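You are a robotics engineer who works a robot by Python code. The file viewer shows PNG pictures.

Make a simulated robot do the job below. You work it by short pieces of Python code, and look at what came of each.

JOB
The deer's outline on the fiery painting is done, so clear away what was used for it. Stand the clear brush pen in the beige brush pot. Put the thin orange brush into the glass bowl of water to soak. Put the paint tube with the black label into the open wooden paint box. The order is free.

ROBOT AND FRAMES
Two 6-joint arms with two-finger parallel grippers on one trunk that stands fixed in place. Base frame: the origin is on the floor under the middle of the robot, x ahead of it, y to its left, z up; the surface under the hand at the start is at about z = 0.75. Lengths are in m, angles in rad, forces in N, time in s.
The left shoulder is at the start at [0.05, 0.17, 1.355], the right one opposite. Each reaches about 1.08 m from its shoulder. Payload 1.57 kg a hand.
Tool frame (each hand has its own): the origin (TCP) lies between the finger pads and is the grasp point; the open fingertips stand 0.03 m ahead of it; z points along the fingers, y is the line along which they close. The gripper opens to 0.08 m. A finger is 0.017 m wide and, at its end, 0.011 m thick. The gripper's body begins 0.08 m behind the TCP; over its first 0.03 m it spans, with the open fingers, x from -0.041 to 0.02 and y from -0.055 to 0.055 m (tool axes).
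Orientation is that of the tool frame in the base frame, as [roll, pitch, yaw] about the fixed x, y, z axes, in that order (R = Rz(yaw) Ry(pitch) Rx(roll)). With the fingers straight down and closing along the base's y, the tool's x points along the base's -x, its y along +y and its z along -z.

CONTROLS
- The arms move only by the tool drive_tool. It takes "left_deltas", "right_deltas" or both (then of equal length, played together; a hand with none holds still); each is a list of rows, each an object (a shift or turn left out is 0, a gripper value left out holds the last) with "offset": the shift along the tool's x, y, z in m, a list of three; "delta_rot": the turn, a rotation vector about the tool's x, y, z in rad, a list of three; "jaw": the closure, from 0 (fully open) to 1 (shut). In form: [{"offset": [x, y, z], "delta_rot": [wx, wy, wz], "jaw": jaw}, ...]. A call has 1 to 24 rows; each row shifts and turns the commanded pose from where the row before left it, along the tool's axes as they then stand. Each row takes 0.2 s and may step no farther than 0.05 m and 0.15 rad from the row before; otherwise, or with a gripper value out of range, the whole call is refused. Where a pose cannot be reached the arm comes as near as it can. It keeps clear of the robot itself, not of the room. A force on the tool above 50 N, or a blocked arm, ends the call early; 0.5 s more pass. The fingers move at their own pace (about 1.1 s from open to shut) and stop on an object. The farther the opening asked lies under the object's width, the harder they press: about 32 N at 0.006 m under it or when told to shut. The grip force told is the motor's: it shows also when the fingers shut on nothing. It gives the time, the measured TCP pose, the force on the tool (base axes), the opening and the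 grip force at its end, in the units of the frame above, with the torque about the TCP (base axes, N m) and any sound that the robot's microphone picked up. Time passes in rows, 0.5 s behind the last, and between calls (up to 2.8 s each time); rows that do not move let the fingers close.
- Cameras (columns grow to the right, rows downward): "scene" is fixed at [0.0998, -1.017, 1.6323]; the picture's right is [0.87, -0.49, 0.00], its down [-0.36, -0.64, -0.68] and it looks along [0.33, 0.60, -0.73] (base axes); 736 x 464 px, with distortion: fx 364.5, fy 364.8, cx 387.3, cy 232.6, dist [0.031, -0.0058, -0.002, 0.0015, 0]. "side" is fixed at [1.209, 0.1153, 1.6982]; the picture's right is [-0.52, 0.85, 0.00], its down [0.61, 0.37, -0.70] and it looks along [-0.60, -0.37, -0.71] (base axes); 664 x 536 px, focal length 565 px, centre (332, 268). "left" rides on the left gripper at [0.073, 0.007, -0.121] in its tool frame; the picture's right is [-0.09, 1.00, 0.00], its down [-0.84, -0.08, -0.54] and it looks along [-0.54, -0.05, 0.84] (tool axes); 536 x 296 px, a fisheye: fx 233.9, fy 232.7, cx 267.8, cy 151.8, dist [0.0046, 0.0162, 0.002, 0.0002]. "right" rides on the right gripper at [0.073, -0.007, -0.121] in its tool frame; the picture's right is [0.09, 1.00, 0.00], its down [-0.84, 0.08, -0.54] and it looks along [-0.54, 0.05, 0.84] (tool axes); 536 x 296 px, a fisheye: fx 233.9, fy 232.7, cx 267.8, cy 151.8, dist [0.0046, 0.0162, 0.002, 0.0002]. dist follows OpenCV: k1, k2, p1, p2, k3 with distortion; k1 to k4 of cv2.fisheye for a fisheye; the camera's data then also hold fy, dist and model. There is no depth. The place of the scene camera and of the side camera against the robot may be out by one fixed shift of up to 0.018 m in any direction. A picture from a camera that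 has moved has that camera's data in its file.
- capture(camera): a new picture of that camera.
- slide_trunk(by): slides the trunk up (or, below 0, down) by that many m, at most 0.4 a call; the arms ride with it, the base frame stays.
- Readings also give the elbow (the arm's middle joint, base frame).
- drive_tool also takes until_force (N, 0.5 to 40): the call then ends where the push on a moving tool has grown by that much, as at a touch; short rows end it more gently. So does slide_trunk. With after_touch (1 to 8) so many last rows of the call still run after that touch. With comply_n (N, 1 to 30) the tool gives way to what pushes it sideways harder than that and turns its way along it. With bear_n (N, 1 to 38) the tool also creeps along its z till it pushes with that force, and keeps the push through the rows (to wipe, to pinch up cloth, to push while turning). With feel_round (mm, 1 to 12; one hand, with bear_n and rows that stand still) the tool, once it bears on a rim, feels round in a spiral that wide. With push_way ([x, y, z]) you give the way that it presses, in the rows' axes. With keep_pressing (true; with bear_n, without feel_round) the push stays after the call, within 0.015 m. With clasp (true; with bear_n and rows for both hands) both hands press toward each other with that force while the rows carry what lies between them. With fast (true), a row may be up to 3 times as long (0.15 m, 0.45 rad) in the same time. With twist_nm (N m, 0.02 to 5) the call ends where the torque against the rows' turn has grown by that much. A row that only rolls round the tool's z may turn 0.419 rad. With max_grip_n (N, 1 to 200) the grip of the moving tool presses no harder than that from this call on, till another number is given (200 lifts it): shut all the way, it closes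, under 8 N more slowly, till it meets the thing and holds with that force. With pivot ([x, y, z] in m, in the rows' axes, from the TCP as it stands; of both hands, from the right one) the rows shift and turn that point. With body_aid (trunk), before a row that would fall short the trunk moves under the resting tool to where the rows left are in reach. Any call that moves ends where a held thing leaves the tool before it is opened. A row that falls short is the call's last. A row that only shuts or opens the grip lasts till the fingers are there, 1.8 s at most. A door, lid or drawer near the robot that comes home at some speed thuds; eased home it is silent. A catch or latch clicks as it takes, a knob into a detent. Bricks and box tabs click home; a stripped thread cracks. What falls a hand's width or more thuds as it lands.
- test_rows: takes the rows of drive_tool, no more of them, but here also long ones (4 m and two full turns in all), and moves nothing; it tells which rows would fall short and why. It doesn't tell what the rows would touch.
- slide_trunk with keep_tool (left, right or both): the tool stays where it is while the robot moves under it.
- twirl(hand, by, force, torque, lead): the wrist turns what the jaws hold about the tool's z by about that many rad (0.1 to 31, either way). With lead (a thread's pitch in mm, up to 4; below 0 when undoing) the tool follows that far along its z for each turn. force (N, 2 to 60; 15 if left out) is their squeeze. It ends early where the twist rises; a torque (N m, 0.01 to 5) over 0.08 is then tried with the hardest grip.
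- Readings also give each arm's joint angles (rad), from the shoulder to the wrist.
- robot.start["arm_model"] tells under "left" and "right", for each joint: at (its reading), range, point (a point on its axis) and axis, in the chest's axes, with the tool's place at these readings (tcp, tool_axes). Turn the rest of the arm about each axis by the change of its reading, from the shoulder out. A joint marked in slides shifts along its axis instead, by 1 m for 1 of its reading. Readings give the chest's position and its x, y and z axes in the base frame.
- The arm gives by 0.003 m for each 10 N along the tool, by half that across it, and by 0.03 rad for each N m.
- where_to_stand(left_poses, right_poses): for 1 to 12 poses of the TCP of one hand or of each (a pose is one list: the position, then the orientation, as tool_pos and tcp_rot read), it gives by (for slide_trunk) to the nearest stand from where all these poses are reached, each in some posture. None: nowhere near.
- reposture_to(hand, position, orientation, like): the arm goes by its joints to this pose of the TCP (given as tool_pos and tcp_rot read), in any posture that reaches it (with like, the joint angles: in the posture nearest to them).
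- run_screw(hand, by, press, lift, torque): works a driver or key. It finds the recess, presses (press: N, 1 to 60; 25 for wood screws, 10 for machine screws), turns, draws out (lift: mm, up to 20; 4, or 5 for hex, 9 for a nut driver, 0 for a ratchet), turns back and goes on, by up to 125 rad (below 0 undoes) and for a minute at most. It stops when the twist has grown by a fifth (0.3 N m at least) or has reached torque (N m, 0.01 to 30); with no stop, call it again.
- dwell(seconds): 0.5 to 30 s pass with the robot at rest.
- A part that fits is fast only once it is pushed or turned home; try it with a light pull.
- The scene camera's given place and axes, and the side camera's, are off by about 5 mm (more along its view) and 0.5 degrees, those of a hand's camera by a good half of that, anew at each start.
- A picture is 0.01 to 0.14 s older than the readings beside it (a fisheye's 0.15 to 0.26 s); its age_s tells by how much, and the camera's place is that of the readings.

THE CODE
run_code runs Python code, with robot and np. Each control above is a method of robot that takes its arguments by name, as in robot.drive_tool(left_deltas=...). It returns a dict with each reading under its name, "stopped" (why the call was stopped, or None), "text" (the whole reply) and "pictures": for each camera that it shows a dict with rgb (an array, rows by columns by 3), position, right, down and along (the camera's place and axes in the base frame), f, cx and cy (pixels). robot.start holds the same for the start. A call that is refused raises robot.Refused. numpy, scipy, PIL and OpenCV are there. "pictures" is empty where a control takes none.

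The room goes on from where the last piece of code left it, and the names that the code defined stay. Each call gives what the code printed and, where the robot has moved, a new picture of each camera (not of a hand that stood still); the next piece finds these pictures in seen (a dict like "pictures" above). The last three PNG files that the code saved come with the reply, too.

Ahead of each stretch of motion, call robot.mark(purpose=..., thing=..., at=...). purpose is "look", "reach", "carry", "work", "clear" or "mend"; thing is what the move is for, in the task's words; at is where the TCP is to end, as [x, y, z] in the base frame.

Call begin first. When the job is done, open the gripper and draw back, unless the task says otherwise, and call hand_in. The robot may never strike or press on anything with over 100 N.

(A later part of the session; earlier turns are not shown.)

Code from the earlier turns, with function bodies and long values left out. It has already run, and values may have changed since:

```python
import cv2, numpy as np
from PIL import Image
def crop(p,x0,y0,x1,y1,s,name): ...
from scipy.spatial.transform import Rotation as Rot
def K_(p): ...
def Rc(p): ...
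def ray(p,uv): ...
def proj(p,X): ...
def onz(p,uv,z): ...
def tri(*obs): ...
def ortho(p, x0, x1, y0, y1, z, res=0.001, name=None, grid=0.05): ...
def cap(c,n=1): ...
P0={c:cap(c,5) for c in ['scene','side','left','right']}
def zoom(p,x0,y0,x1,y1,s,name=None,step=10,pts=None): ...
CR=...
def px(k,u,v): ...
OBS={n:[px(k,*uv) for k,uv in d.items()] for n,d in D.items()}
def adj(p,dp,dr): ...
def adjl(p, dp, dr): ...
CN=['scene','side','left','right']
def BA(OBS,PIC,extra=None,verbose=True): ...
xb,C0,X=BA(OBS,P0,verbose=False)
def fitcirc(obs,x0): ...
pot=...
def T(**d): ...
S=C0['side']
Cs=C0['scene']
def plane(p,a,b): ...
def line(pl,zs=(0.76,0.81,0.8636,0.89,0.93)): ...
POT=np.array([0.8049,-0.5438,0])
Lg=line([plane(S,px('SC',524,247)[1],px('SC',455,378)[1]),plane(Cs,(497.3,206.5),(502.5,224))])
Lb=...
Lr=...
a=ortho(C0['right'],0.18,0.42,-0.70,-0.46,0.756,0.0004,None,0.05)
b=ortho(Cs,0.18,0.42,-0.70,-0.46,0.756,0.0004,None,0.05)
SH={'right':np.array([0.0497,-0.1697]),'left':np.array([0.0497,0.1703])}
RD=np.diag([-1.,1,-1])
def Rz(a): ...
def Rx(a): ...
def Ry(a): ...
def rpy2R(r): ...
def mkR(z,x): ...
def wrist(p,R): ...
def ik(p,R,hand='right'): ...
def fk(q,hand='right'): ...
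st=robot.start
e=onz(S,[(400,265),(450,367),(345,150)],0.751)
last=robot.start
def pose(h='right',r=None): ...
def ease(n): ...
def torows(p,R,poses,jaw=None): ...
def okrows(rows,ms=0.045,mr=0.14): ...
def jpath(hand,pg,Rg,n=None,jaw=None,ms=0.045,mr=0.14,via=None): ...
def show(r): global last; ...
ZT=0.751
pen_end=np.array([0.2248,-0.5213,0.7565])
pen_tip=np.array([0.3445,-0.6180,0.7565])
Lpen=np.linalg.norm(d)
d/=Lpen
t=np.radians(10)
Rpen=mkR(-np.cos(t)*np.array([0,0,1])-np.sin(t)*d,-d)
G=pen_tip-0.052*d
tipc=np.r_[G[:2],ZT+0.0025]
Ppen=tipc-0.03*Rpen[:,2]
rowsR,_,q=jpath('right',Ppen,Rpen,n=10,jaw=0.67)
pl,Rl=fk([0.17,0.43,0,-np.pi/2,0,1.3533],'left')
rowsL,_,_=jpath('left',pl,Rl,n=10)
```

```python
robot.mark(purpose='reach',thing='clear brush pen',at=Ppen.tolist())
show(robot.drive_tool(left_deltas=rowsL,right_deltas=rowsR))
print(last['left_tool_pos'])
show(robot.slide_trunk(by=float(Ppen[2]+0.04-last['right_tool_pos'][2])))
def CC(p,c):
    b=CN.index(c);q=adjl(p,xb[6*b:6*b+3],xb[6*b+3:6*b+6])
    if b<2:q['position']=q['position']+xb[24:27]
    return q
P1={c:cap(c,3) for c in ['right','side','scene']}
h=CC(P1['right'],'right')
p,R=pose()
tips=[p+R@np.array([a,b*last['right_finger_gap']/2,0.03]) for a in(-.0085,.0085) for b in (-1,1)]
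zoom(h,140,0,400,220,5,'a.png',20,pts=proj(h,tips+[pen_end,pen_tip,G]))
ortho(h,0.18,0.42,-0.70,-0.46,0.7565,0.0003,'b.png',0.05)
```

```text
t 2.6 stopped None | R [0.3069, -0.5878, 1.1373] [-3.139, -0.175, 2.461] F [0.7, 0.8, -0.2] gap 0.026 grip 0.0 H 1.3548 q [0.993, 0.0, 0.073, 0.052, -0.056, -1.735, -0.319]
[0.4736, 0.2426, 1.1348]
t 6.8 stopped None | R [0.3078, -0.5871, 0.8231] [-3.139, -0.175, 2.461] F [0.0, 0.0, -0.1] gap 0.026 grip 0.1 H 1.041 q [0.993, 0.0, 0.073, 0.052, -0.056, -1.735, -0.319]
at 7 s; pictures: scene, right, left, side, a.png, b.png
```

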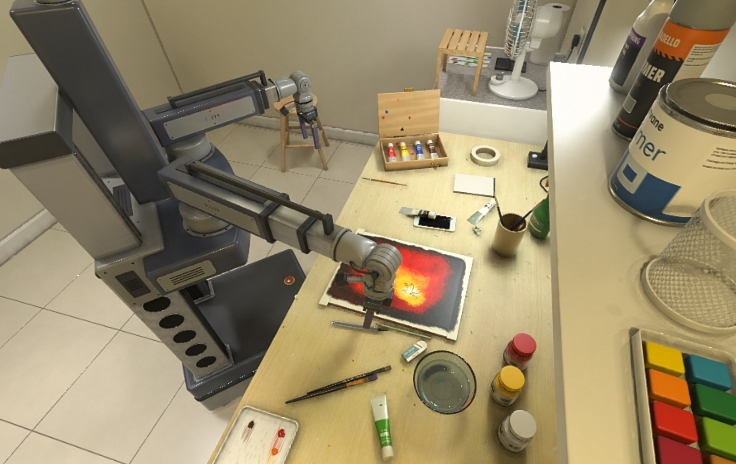

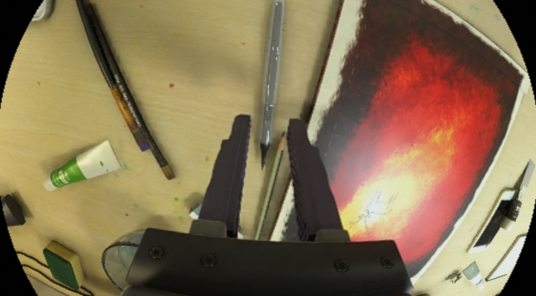

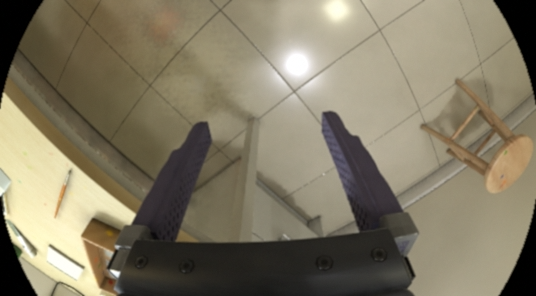

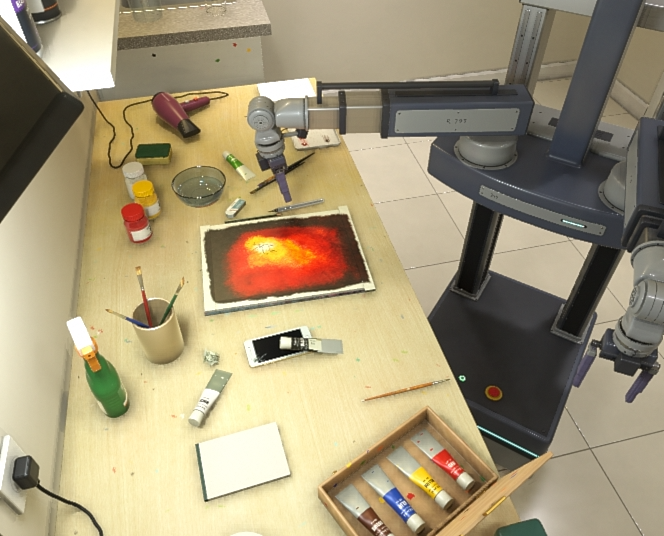

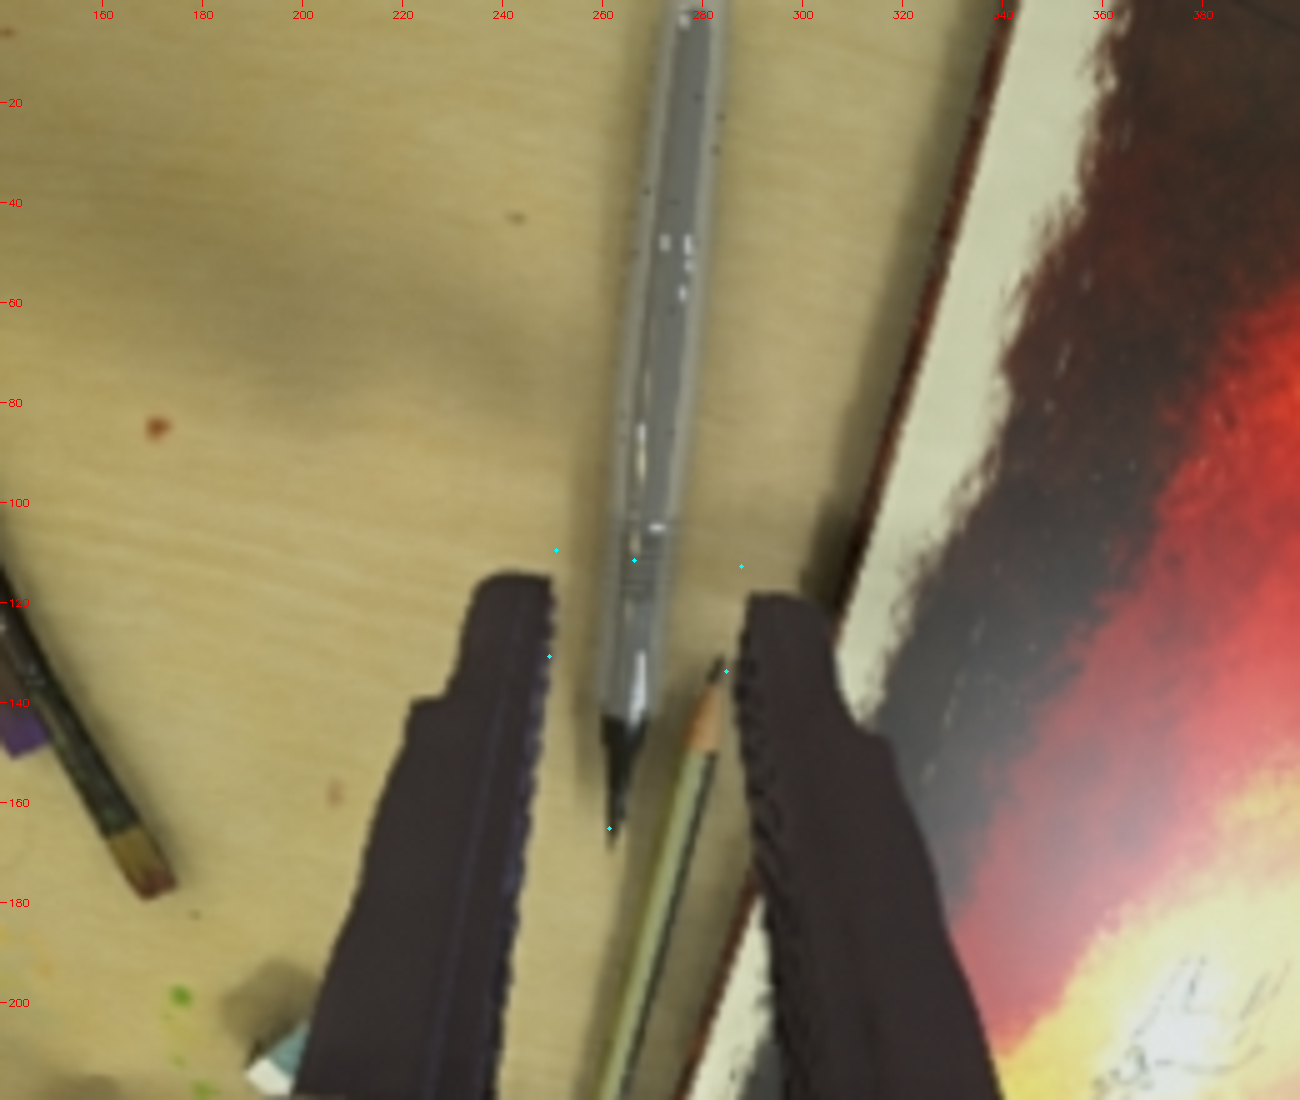

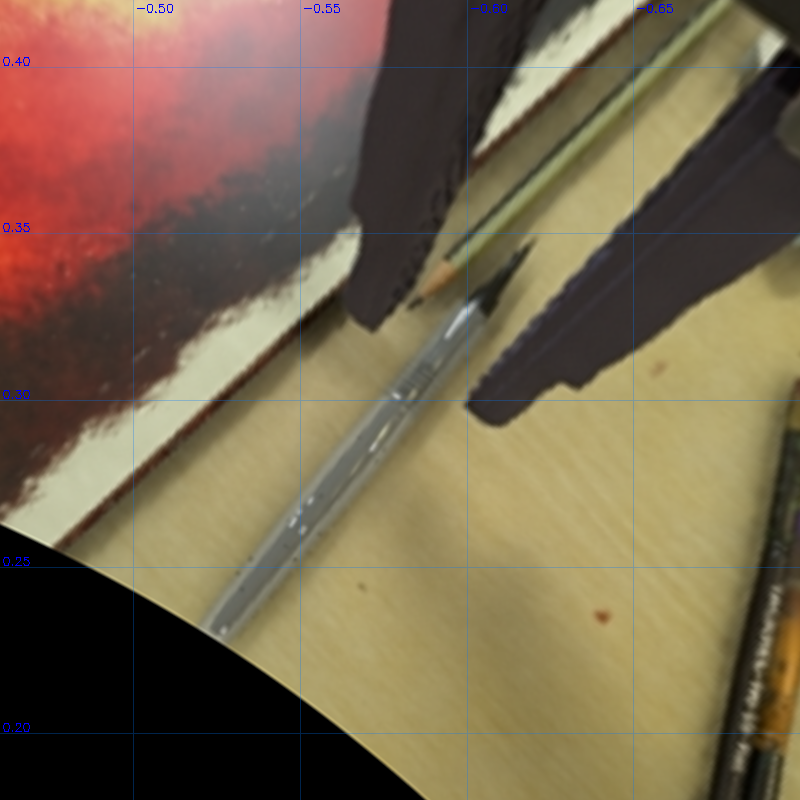

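```python
CR['R1']=('right1',140,0,5)
PIC=dict(P0);PIC['right1']=P1['right']
OBS['t_red'].append(px('R1',158,428));OBS['pen_j'].append(px('R1',625,717))
OBS['t_g2']=[px('R1',181,996),px('R',388,456),px('CB',619,481)]
OBS['t_p2']=[px('R1',336,795),px('R',512,431),px('CB',503,372)]
OBS['bb'].append(px('R1',163,893))
OBS['pc3'].append(('right1',(414.5,283)))
del OBS['pc3'][-1]
xb,C0,X=BA(OBS,PIC,verbose=False);print(xb[:24].reshape(4,6).round(4),xb[24:28])
for n in ['t_red','t_g2','t_p2','bb','pen_j']: print(n,X[n].round(4),[round(float(np.linalg.norm(proj(C0[c],X[n])-uv)),1) for c,uv in OBS[n]])
h=C0['right1']
print(tri((h,px('R1',158,428)[1]),(C0['right'],px('R',561,285)[1])),tri((h,px('R1',181,996)[1]),(C0['right'],px('R',388,456)[1])))
p,R=pose()
for uv in [(695,20),(668,300),(643,560),(625,717),(611,850)]:
    q=onz(h,px('R1',*uv)[1],0.7565);print(q.round(4),(R.T@(q-p+[0,0,0.04])).round(4))
print('w',np.linalg.norm(onz(h,px('R1',630,300)[1],0.7565)-onz(h,px('R1',708,305)[1],0.7565)))
```

```text
[[ 0.0047  0.0019  0.0011 -0.0029  0.0011  0.0008]
 [ 0.0018 -0.0004 -0.0015  0.0003  0.0018  0.0014]
 [ 0.0001  0.0011  0.0017 -0.0024  0.0035 -0.001 ]
 [-0.0014 -0.     -0.0009 -0.005  -0.0004 -0.0021]] [ 0.01676914 -0.00283503 -0.00314729  0.74887419]
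t_red [ 0.2336 -0.6456  0.7488] [0.2, 0.1, 0.1, 0.1]
t_g2 [ 0.3291 -0.7265  0.7488] [0.2, 0.2, 0.2]
t_p2 [ 0.311  -0.6633  0.7488] [0.1, 0.2, 0.1]
bb [ 0.3062 -0.7074  0.7538] [0.6, 0.3, 0.2, 0.3]
pen_j [ 0.3267 -0.6049  0.7565] [0.7, 0.7, 0.6, 0.2]
(array([ 0.2335, -0.6458,  0.7485]), [0.0001, 0.0001]) (array([ 0.3293, -0.7267,  0.7486]), [0.0002, 0.0002])
[ 0.2313 -0.5275  0.7565] [ 0.0908 -0.0017  0.0431]
[ 0.269  -0.5577  0.7565] [ 0.0432 -0.0015  0.0347]
[ 0.3043 -0.5861  0.7565] [-0.0013 -0.0014  0.0268]
[ 0.3269 -0.605   0.7565] [-0.0303 -0.0018  0.0217]
[ 0.348  -0.6224  0.7565] [-0.0573 -0.0021  0.0169]
w 0.012913800361012267
at 7 s; pictures: none, as the robot has not moved
```

```python
show(robot.slide_trunk(by=float(0.781-last['right_tool_pos'][2]),until_force=2.0))
print(last['text'])
h=CC(cap('right',2),'right');zoom(h,170,0,370,200,5,'a.png',20)
```

```text
t 10.5 stopped the force on the tool changed by as much as was asked; the commanded pose is now the measured one | R [0.3067, -0.5874, 0.7809] [-3.141, -0.174, 2.464] F [-1.0, -0.5, 3.8] gap 0.026 grip 0.2 H 0.9975 q [0.995, 0.0, 0.073, 0.052, -0.056, -1.735, -0.321]
t: 10.5
left_tool_pos: [0.4716, 0.2434, 0.7786]
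left_tcp_rot: [-3.138, 0.003, -2.969]
left_wrist_force: [0.1, -0.1, 0.6]
left_wrist_torque: [0.02, 0.01, 0.0]
left_finger_gap: 0.0799
left_gripper_force: 0.0
left_joint angles: [0.173, 0.0, 0.003, 0.024, 0.002, -1.567, 0.0]
left_elbow: [0.376, 0.2266, 0.9982]
right_tool_pos: [0.3067, -0.5874, 0.7809]
right_tcp_rot: [-3.141, -0.174, 2.464]
right_wrist_force: [-1.0, -0.5, 3.8]
right_wrist_torque: [0.02, -0.05, -0.02]
right_finger_gap: 0.026
right_gripper_force: 0.2
right_joint angles: [0.995, 0.0, 0.073, 0.052, -0.056, -1.735, -0.321]
right_elbow: [0.2839, -0.5316, 0.9961]
trunk travel left (down, up): [-0.504, 0.466]
chest position: [-0.0003, -0.0005, 0.9975]
chest axes: [[1.0, 0.0, 0.0002], [0.0, 1.0, 0.0002], [-0.0002, -0.0002, 1.0]]
stopped: the force on the tool changed by as much as was asked; the commanded pose is now the measured one
at 10 s; pictures: scene, right, left, side, a.png
```

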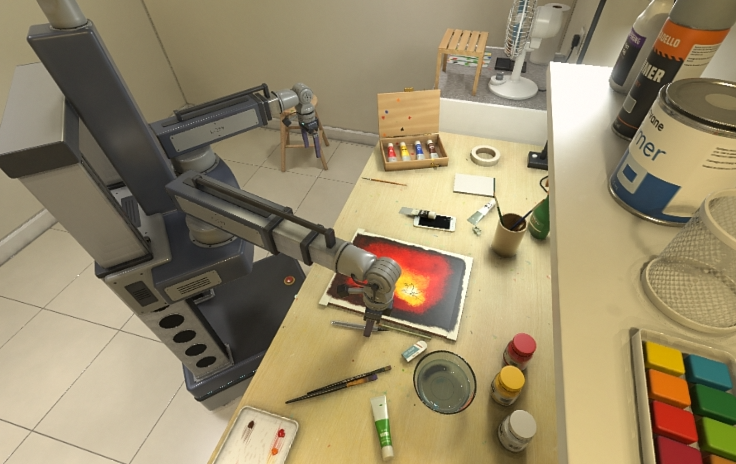

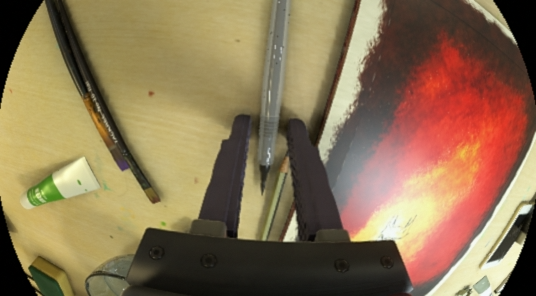

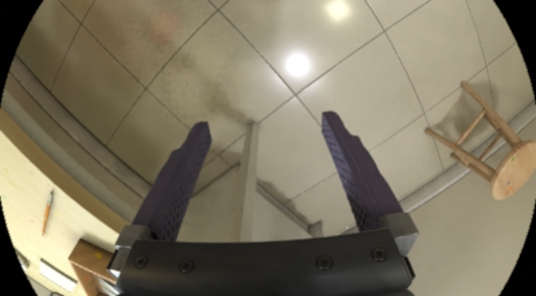

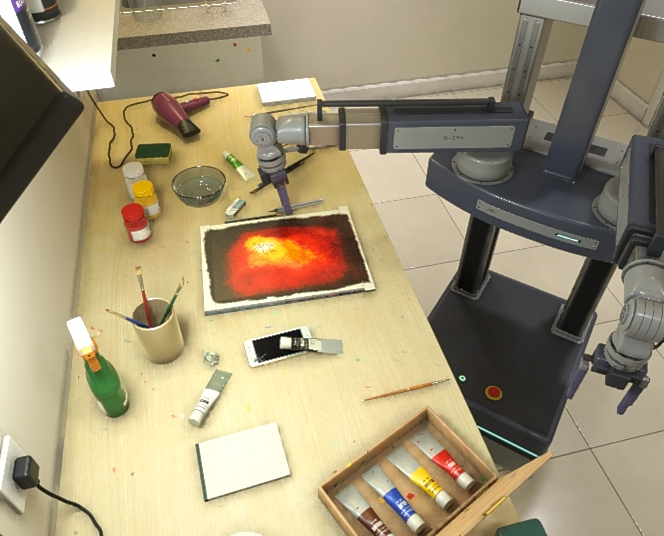

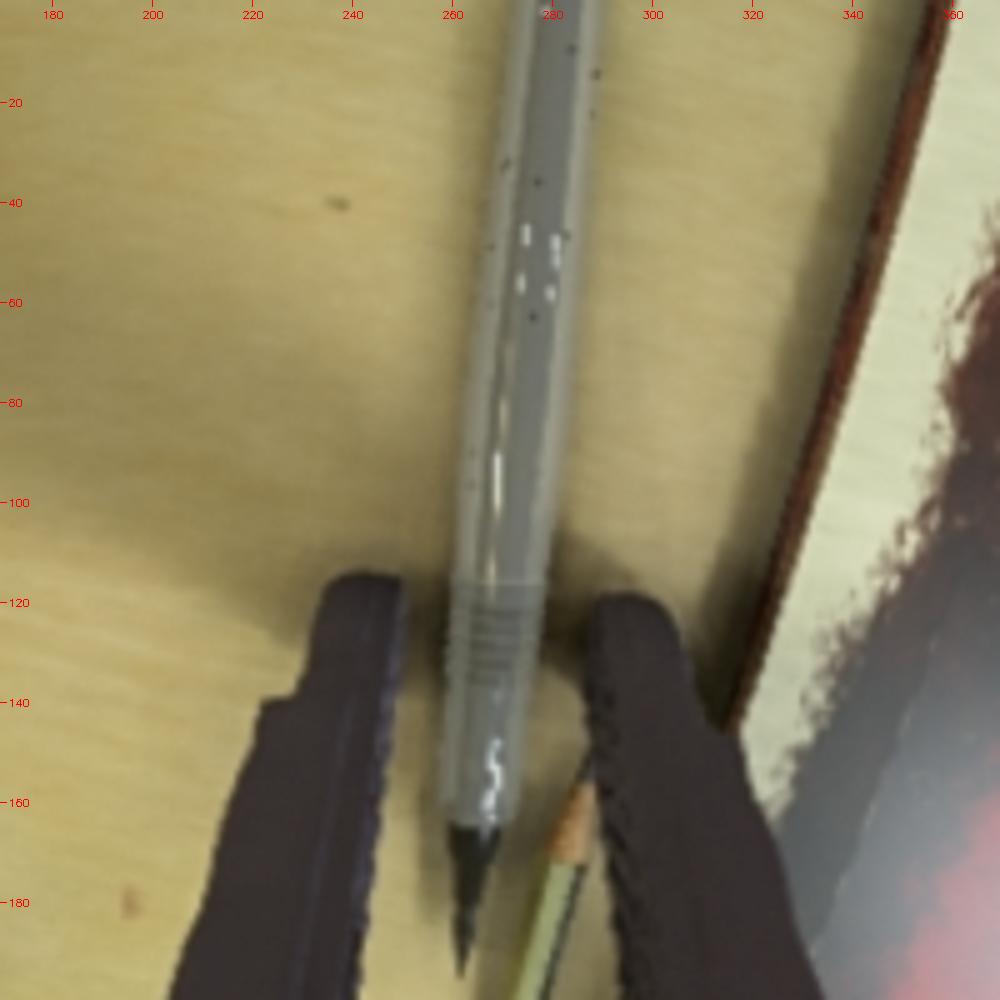

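```python
show(robot.drive_tool(right_deltas=[{'jaw':1.0}],max_grip_n=22))
Pg,Rg=pose()
hg=CC(cap('right',1),'right')
if 0.006<last['right_finger_gap']<0.016:
    robot.mark(purpose='carry',thing='clear brush pen',at=[0.78,-0.55,0.885])
    show(robot.slide_trunk(by=0.085))
    P2={c:cap(c,3) for c in ['right','side','scene']}
    Image.fromarray(np.hstack([zoom(hg,210,0,330,200,5,None,20),zoom(P2['right'],210,0,330,200,5,None,20)])).save('a.png')
    zoom(P2['side'],240,120,350,220,9,'b.png',10)
    zoom(P2['scene'],310,250,430,350,9,'c.png',10)
```

```text
t 11.8 stopped None | R [0.3067, -0.5876, 0.7809] [-3.141, -0.176, 2.464] F [-0.4, 0.9, 5.2] gap 0.0119 grip 17.9 H 0.9974 q [0.995, 0.0, 0.073, 0.052, -0.054, -1.737, -0.323]
t 13.4 stopped None | R [0.3063, -0.5874, 0.8651] [-3.141, -0.176, 2.464] F [-0.3, -0.7, -1.6] gap 0.0119 grip 18.5 H 1.0828 q [0.995, 0.0, 0.073, 0.052, -0.054, -1.737, -0.321]
at 13 s; pictures: scene, right, left, side, a.png, b.png, c.png
```

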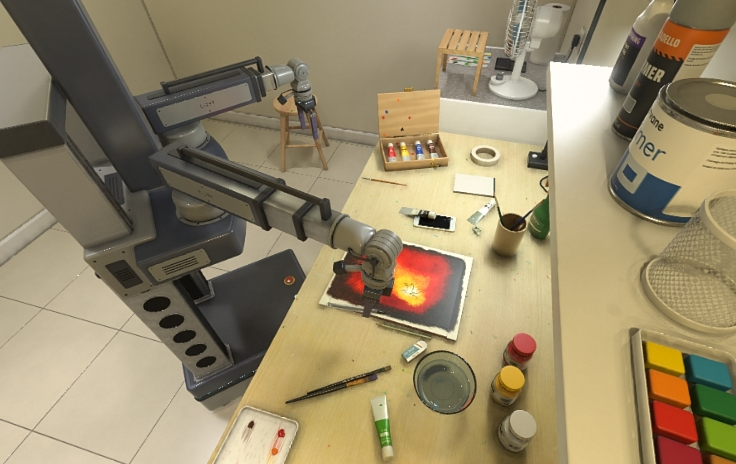

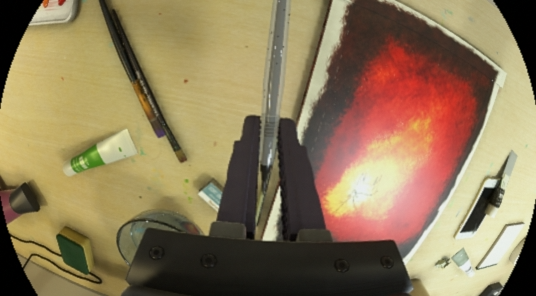

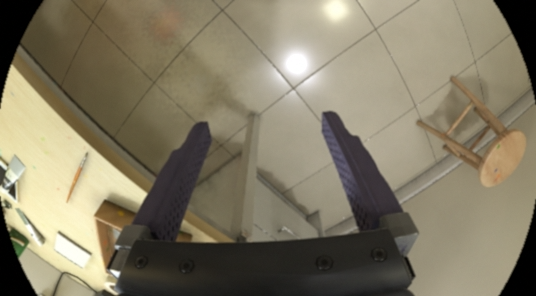

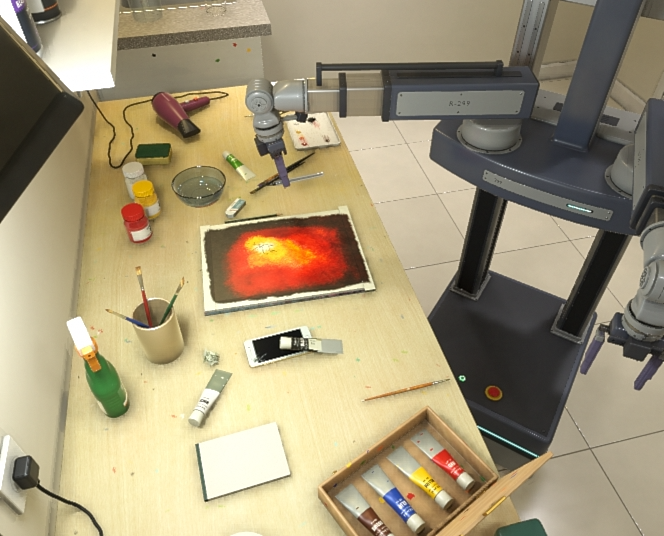

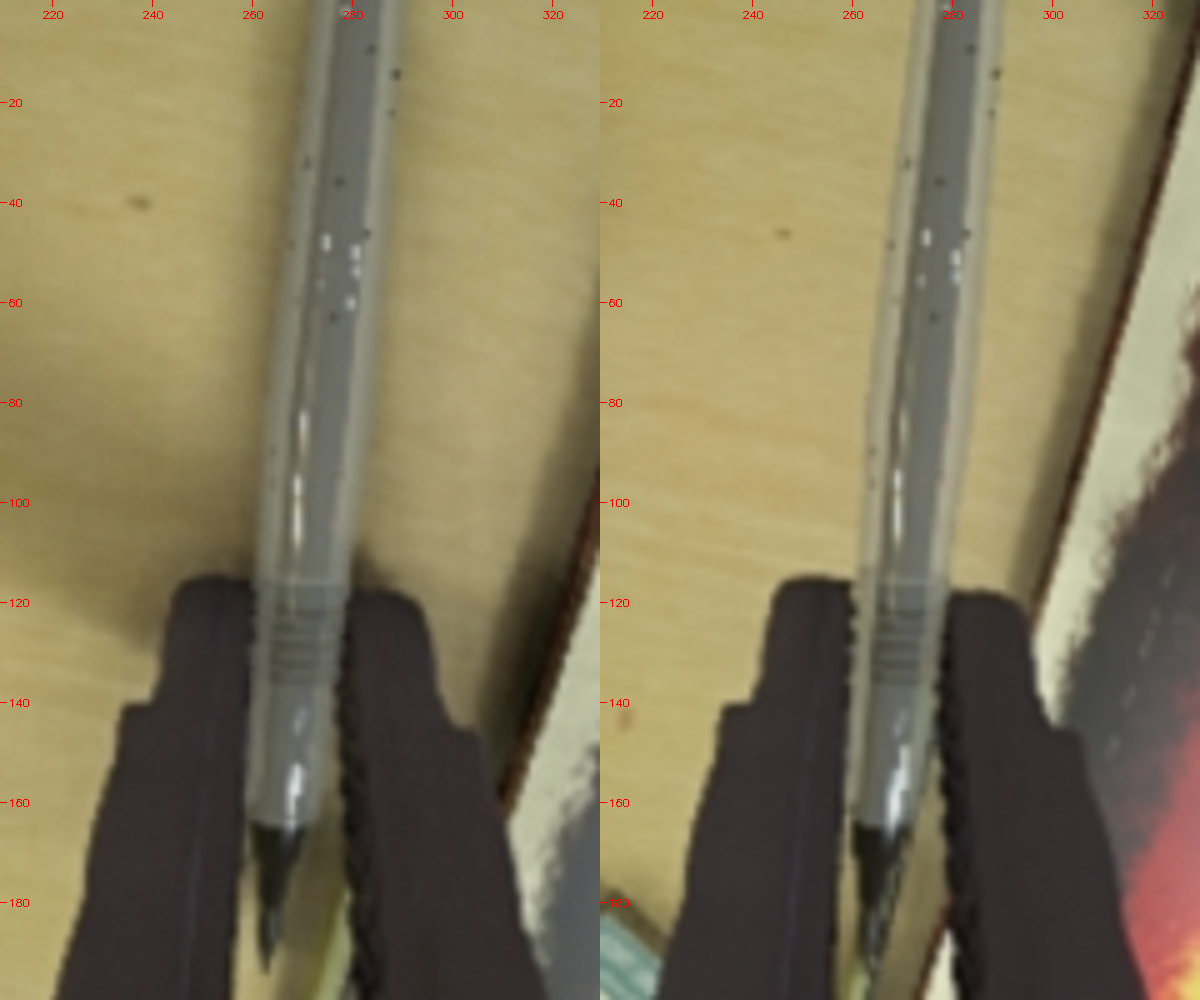

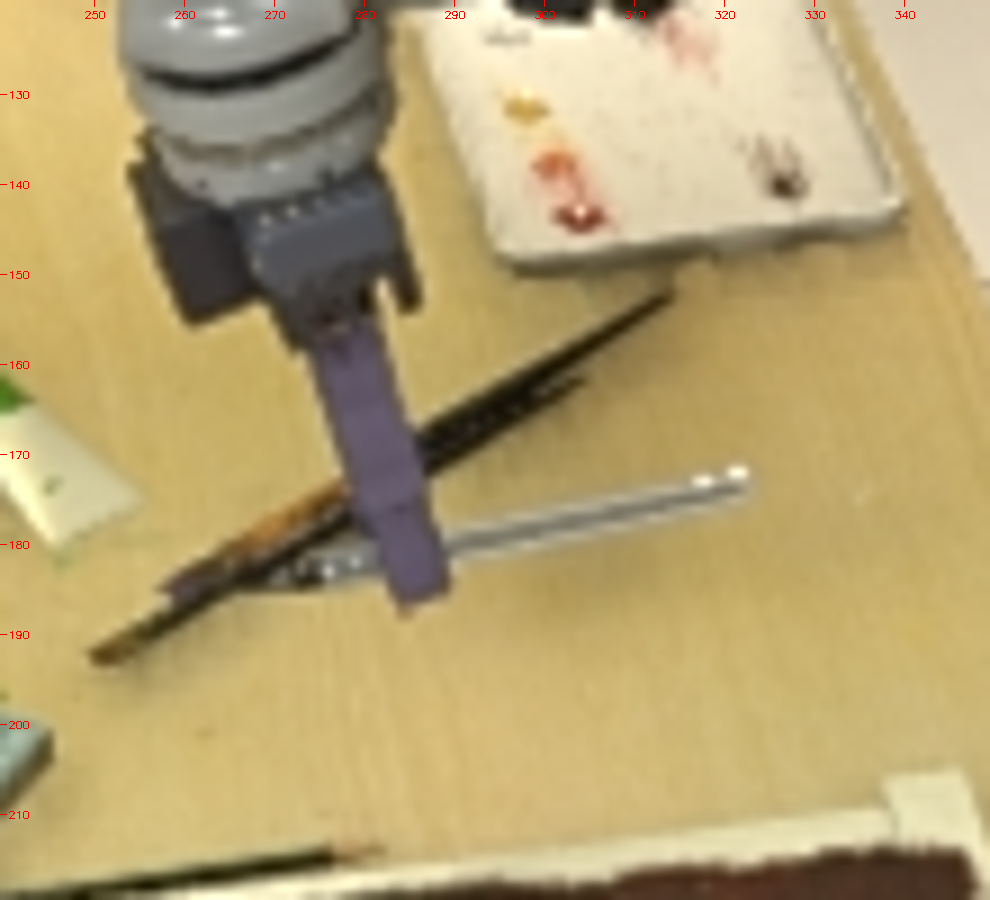

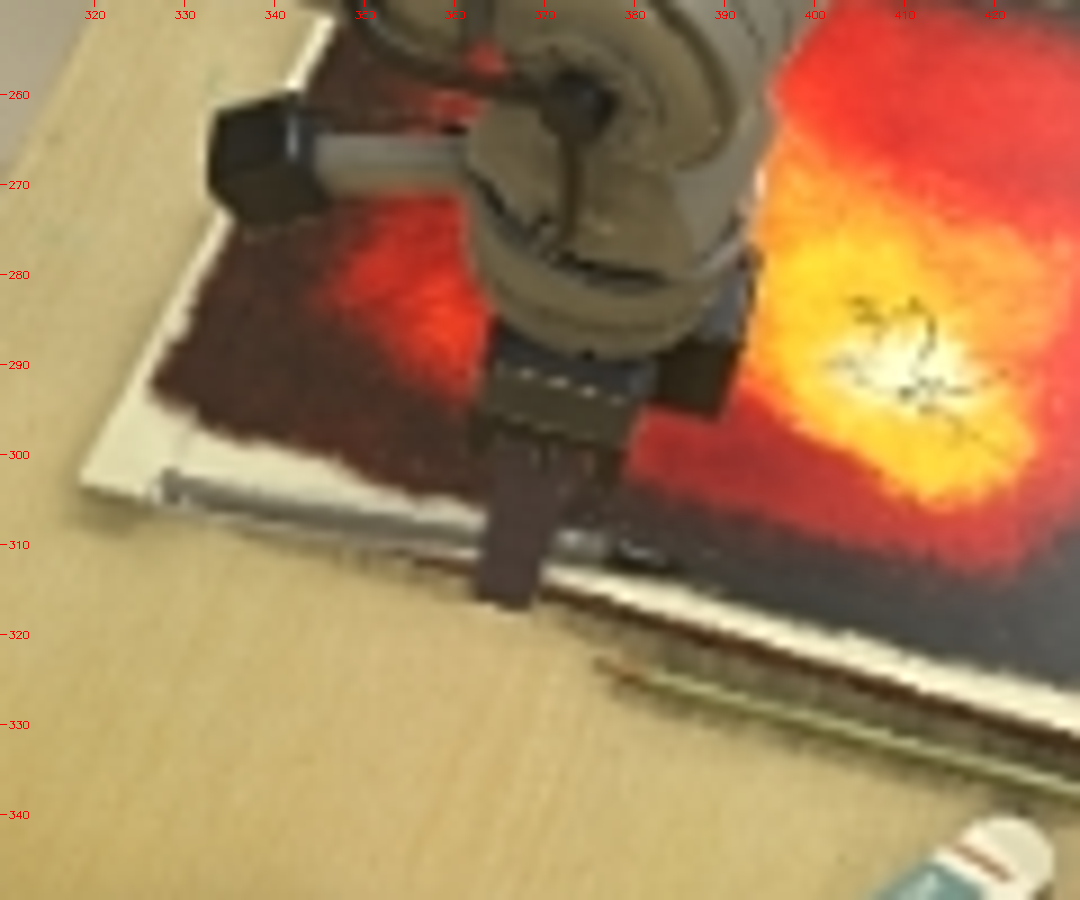

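```python
xb,C0,X=BA(OBS,PIC,extra=lambda C,x:[(x[27]-0.750)/0.0003],verbose=False)
S=C0['side'];Cs=C0['scene']
pf,err=fitcirc(pot,[.8,-.53,.87,.04]);print('pot',pf,err)
POT=np.r_[pf[:2],0]
Lg=line([plane(S,px('SC',524,247)[1],px('SC',455,378)[1]),plane(Cs,(497.3,206.5),(502.5,224))])
Lb=line([plane(S,px('SC',205,315)[1],px('SC',398,391)[1]),plane(Cs,(544,199),(510.5,228.5)),plane(C0['left'],px('L',40,713)[1],px('L',103,585)[1])])
Lr=line([plane(S,px('SC',350,120)[1],px('SC',408,388)[1]),plane(Cs,(523,222),(518,228)),plane(C0['left'],px('L',20,550)[1],px('L',95,540)[1])])
def d2(q,L):
    u=L[-1,:2]-L[0,:2];u/=np.linalg.norm(u);v=q-L[0,:2];return abs(u[0]*v[1]-u[1]*v[0])
best=max(((min(d2(POT[:2]+[a,b],L) for L in(Lg,Lb,Lr)),a,b) for a in np.arange(-.012,.012,.001) for b in np.arange(-.012,.012,.001)));print(best)
p,R=pose()
e,_=tri((S,(240+750/9-.5,120+480/9-.5)),(Cs,(310+152/9-.5,250+487/9-.5)));print('end in tool',R.T@(e-p),_)
for n in ['pen_end','pen_j','pen_tip']:
    q=X[n].copy();q[2]=0.7563;print(n,(Rg.T@(q-Pg)).round(4))
u_t=Rg.T@np.r_[d[:2],0];u_t[1]=0;u_t/=np.linalg.norm(u_t)   # tip direction in tool
g_t=np.array([0,0,(0.7809-0.7563)/np.cos(t)])
print(u_t,g_t)
az=np.radians(2);a=np.arctan2(-u_t[2],-u_t[0])
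Rpot=mkR([np.cos(az)*np.cos(a),np.sin(az)*np.cos(a),-np.sin(a)],[0,0,-1]);print('pen dir',Rpot@u_t)
Gpot=POT+[best[1],best[2],0.885]
Ppot=Gpot-Rpot@g_t;print(Ppot,ik(Ppot,Rpot))
rows,poses,q1=jpath('right',Ppot,Rpot)
for pp,RR in poses: print(pp.round(3),(pp+RR@(g_t-0.1*u_t)).round(3))
print(robot.test_rows(right_deltas=rows)['text'])
```

```text
pot [ 0.8083 -0.545   0.8634  0.0396] 0.0018
(np.float64(0.011643732134728685), np.float64(-0.0019999999999999914), np.float64(-0.003999999999999993))
end in tool [0.09566757 0.0008752  0.03996762] [0.0007, 0.0007]
pen_end [0.096  0.0006 0.0421]
pen_j [-0.0304 -0.0008  0.0196]
pen_tip [-0.0548  0.0004  0.0152]
[-0.98455214  0.         -0.17509165] [0.         0.         0.02497949]
pen dir [-1.86782050e-18  1.74137564e-19  1.00000000e+00]
[ 0.78172137 -0.5498583   0.8893737 ] [-0.64480788  0.64507258  1.2950767  -0.6986089  -1.35744662  0.92789386]
[ 0.31  -0.588  0.865] [ 0.228 -0.523  0.839]
[ 0.32  -0.588  0.864] [ 0.238 -0.526  0.836]
[ 0.338 -0.589  0.863] [ 0.255 -0.53   0.83 ]
[ 0.363 -0.59   0.863] [ 0.279 -0.535  0.823]
[ 0.395 -0.589  0.864] [ 0.312 -0.541  0.816]
[ 0.432 -0.588  0.868] [ 0.352 -0.546  0.81 ]
[ 0.469 -0.585  0.874] [ 0.393 -0.55   0.807]
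[ 0.505 -0.582  0.883] [ 0.435 -0.552  0.807]
[ 0.539 -0.578  0.894] [ 0.477 -0.553  0.81 ]
[ 0.573 -0.574  0.907] [ 0.519 -0.554  0.816]
[ 0.605 -0.57   0.921] [ 0.56  -0.553  0.825]
[ 0.635 -0.565  0.937] [ 0.6   -0.552  0.836]
[ 0.663 -0.561  0.953] [ 0.638 -0.551  0.849]
[ 0.689 -0.558  0.97 ] [ 0.675 -0.549  0.864]
[ 0.713 -0.555  0.988] [ 0.709 -0.548  0.881]
[ 0.735 -0.552  1.005] [ 0.741 -0.548  0.898]
[ 0.753 -0.551  1.019] [ 0.766 -0.548  0.913]
[ 0.766 -0.55   1.03 ] [ 0.784 -0.548  0.924]
[ 0.775 -0.55   1.037] [ 0.797 -0.549  0.932]
[ 0.78  -0.55   1.042] [ 0.804 -0.549  0.937]
[ 0.782 -0.55   1.043] [ 0.806 -0.549  0.939]
every row is in reach
at 13 s; pictures: scene, side
```

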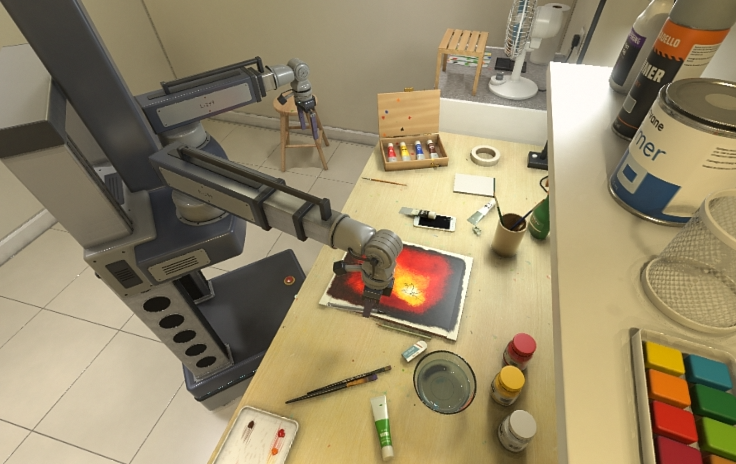

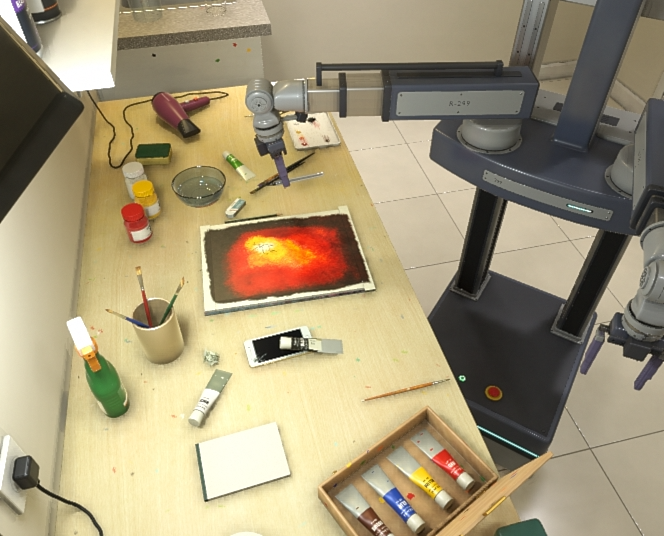

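```python
robot.mark(purpose='carry',thing='clear brush pen',at=Ppot.tolist())
show(robot.drive_tool(right_deltas=rows))
P3={c:cap(c,4) for c in ['right','side','scene']}
p,R=pose();pts=[p+R@(g_t+s*u_t) for s in (-0.098,0.031,0.056)];print(np.round(pts,4),R@u_t)
zoom(P3['side'],80,220,230,370,7,'a.png',10,pts=proj(S,pts))
zoom(P3['scene'],470,120,570,260,7,'b.png',10,pts=proj(Cs,pts))
```

```text
t 15.8 stopped stopped in row 10 (right hand): the held thing left the tool; the commanded pose is now the measured one | R [0.5029, -0.5825, 0.8827] [2.921, 0.374, 2.854] F [-0.1, -0.7, -0.3] gap 0.0 grip 5.3 H 1.0829 q [0.876, 0.0, 0.094, 0.075, 0.394, -1.395, -0.668]
[[ 0.4338 -0.5524  0.8092]
 [ 0.538  -0.5884  0.8761]
 [ 0.5582 -0.5954  0.8891]] [ 0.80813106 -0.27899177  0.51873671]
at 16 s; pictures: scene, right, side, a.png, b.png
```

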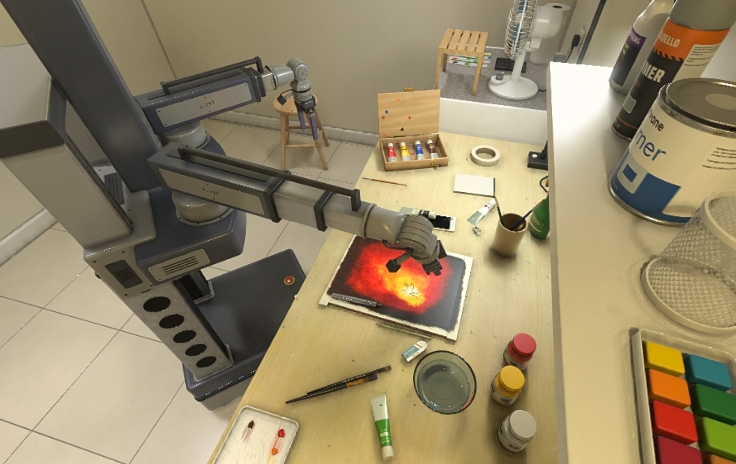

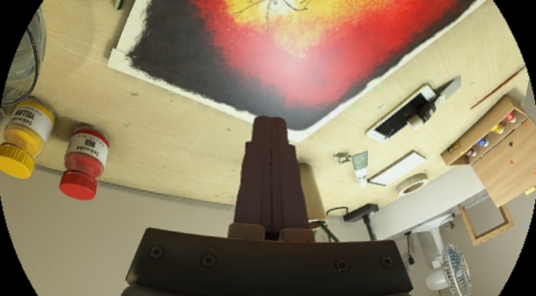

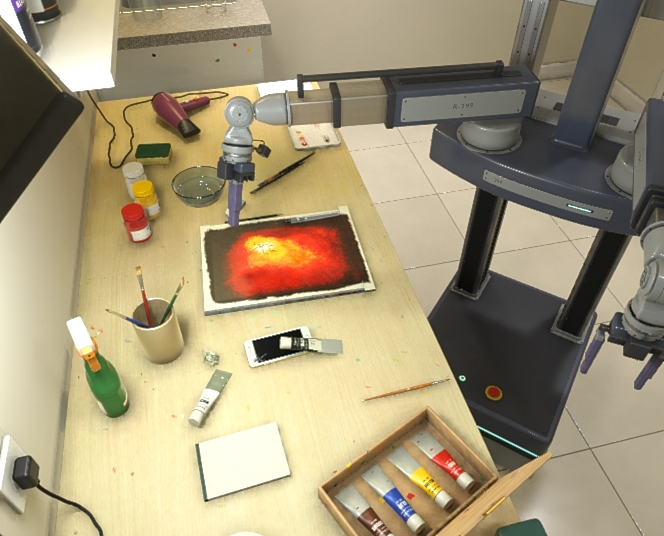

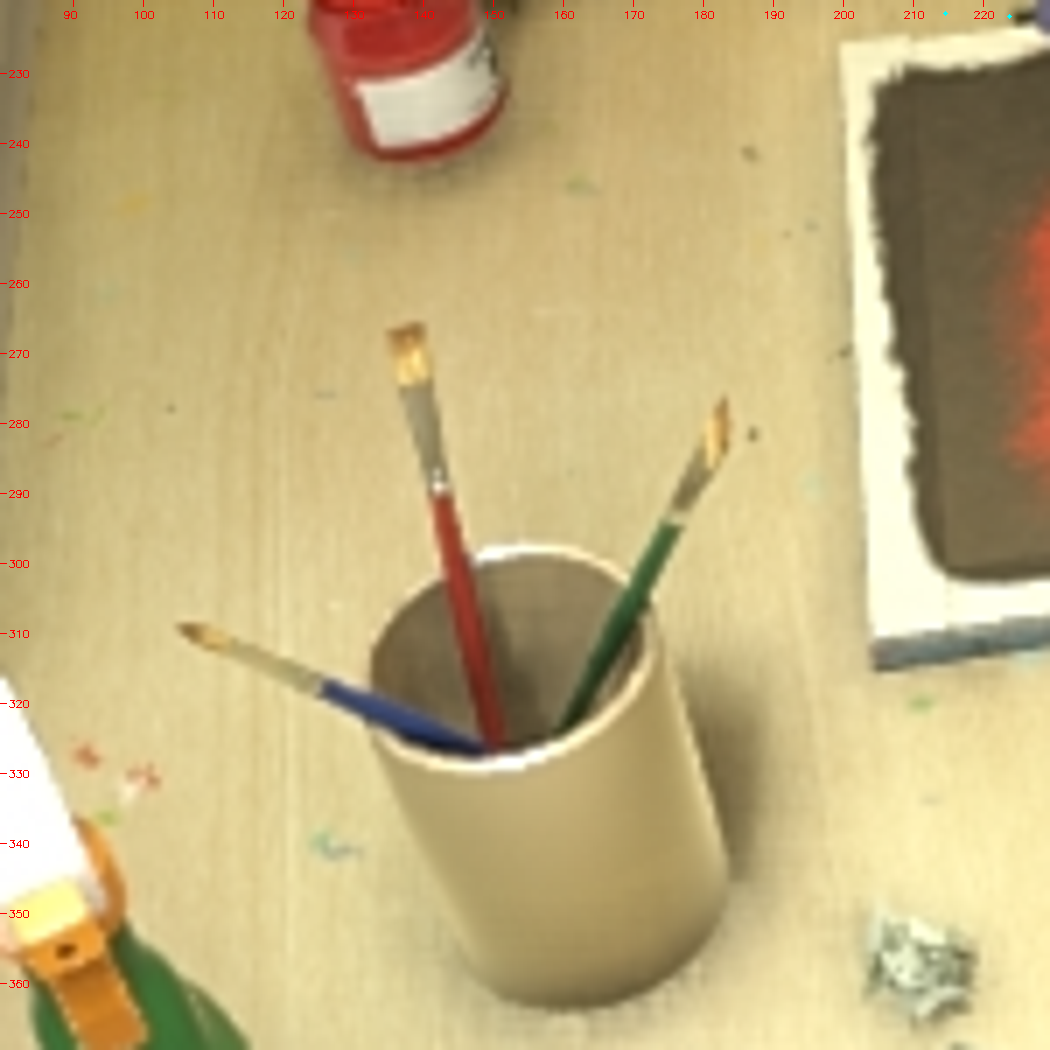

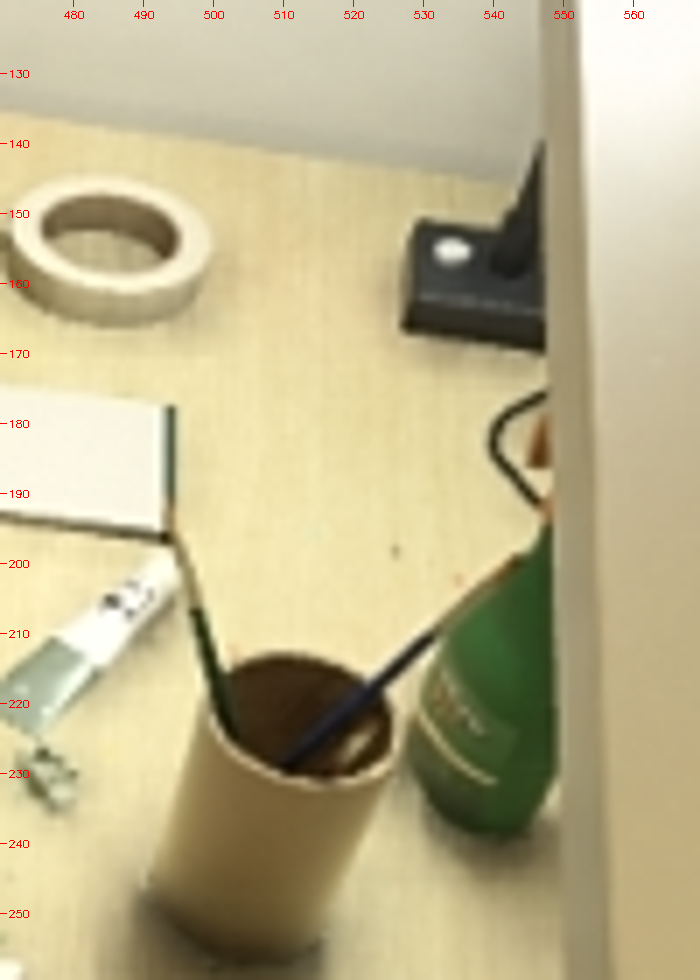

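```python
print(last['text'])
# pen's profile from the picture at the first grasp, in the pen's own frame
def strip(cam,o,u,s0,s1,w,res=0.00015):
    n=np.cross([0,0,1],u);ss=np.arange(s0,s1,res);ww=np.arange(w,-w,-res)
    Q=o+ss[None,:,None]*u+ww[:,None,None]*n
    uv=proj(cam,Q.reshape(-1,3)).reshape(len(ww),len(ss),2).astype(np.float32)
    im=cv2.remap(cam['rgb'],uv[...,0],uv[...,1],cv2.INTER_CUBIC)
    for s in np.arange(np.ceil(s0*100)/100,s1,0.01):
        c=int((s-s0)/res);cv2.line(im,(c,0),(c,8),(255,0,0),1);cv2.putText(im,'%d'%round(s*1000),(c-8,20),0,0.4,(255,0,0),1)
    for s in np.arange(-np.floor(w*200)/200,w,0.005):
        c=int((w-s)/res);cv2.line(im,(0,c),(8,c),(255,0,0),1);cv2.putText(im,'%d'%round(s*1000),(10,c+4),0,0.4,(255,0,0),1)
    return im
o=Pg+Rg@g_t;u=Rg@u_t
Image.fromarray(np.vstack([strip(hg,o,u,-0.11,0.07,0.025),strip(C0['right1'],o,u,-0.11,0.07,0.025)])).save('a.png')
zoom(P3['side'],240,190,360,250,11,'b.png',10)
zoom(P3['scene'],310,275,430,340,11,'c.png',10)
```

```text
t: 15.8
left_tool_pos: [0.4726, 0.2445, 0.8651]
left_tcp_rot: [-3.138, 0.003, -2.969]
left_wrist_force: [-0.5, 0.1, 0.0]
left_wrist_torque: [0.0, -0.03, -0.02]
left_finger_gap: 0.0799
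left_gripper_force: 0.0
left_joint angles: [0.175, 0.0, 0.003, 0.024, 0.002, -1.567, -0.002]
left_elbow: [0.3748, 0.2267, 1.0822]
right_tool_pos: [0.5029, -0.5825, 0.8827]
right_tcp_rot: [2.921, 0.374, 2.854]
right_wrist_force: [-0.1, -0.7, -0.3]
right_wrist_torque: [-0.02, 0.01, -0.01]
right_finger_gap: 0.0
right_gripper_force: 5.3
right_joint angles: [0.876, 0.0, 0.094, 0.075, 0.394, -1.395, -0.668]
right_elbow: [0.3498, -0.5277, 1.0841]
right joints allow a turn about the tool's z of: [3.665, -2.269]
trunk travel left (down, up): [-0.589, 0.381]
chest position: [-0.0009, -0.0005, 1.0829]
chest axes: [[1.0, 0.0001, 0.0], [-0.0001, 1.0, 0.0005], [0.0, -0.0005, 1.0]]
stopped in row 10 (right hand): the held thing left the tool; the commanded pose is now the measured one
at 16 s; pictures: a.png, b.png, c.png
```

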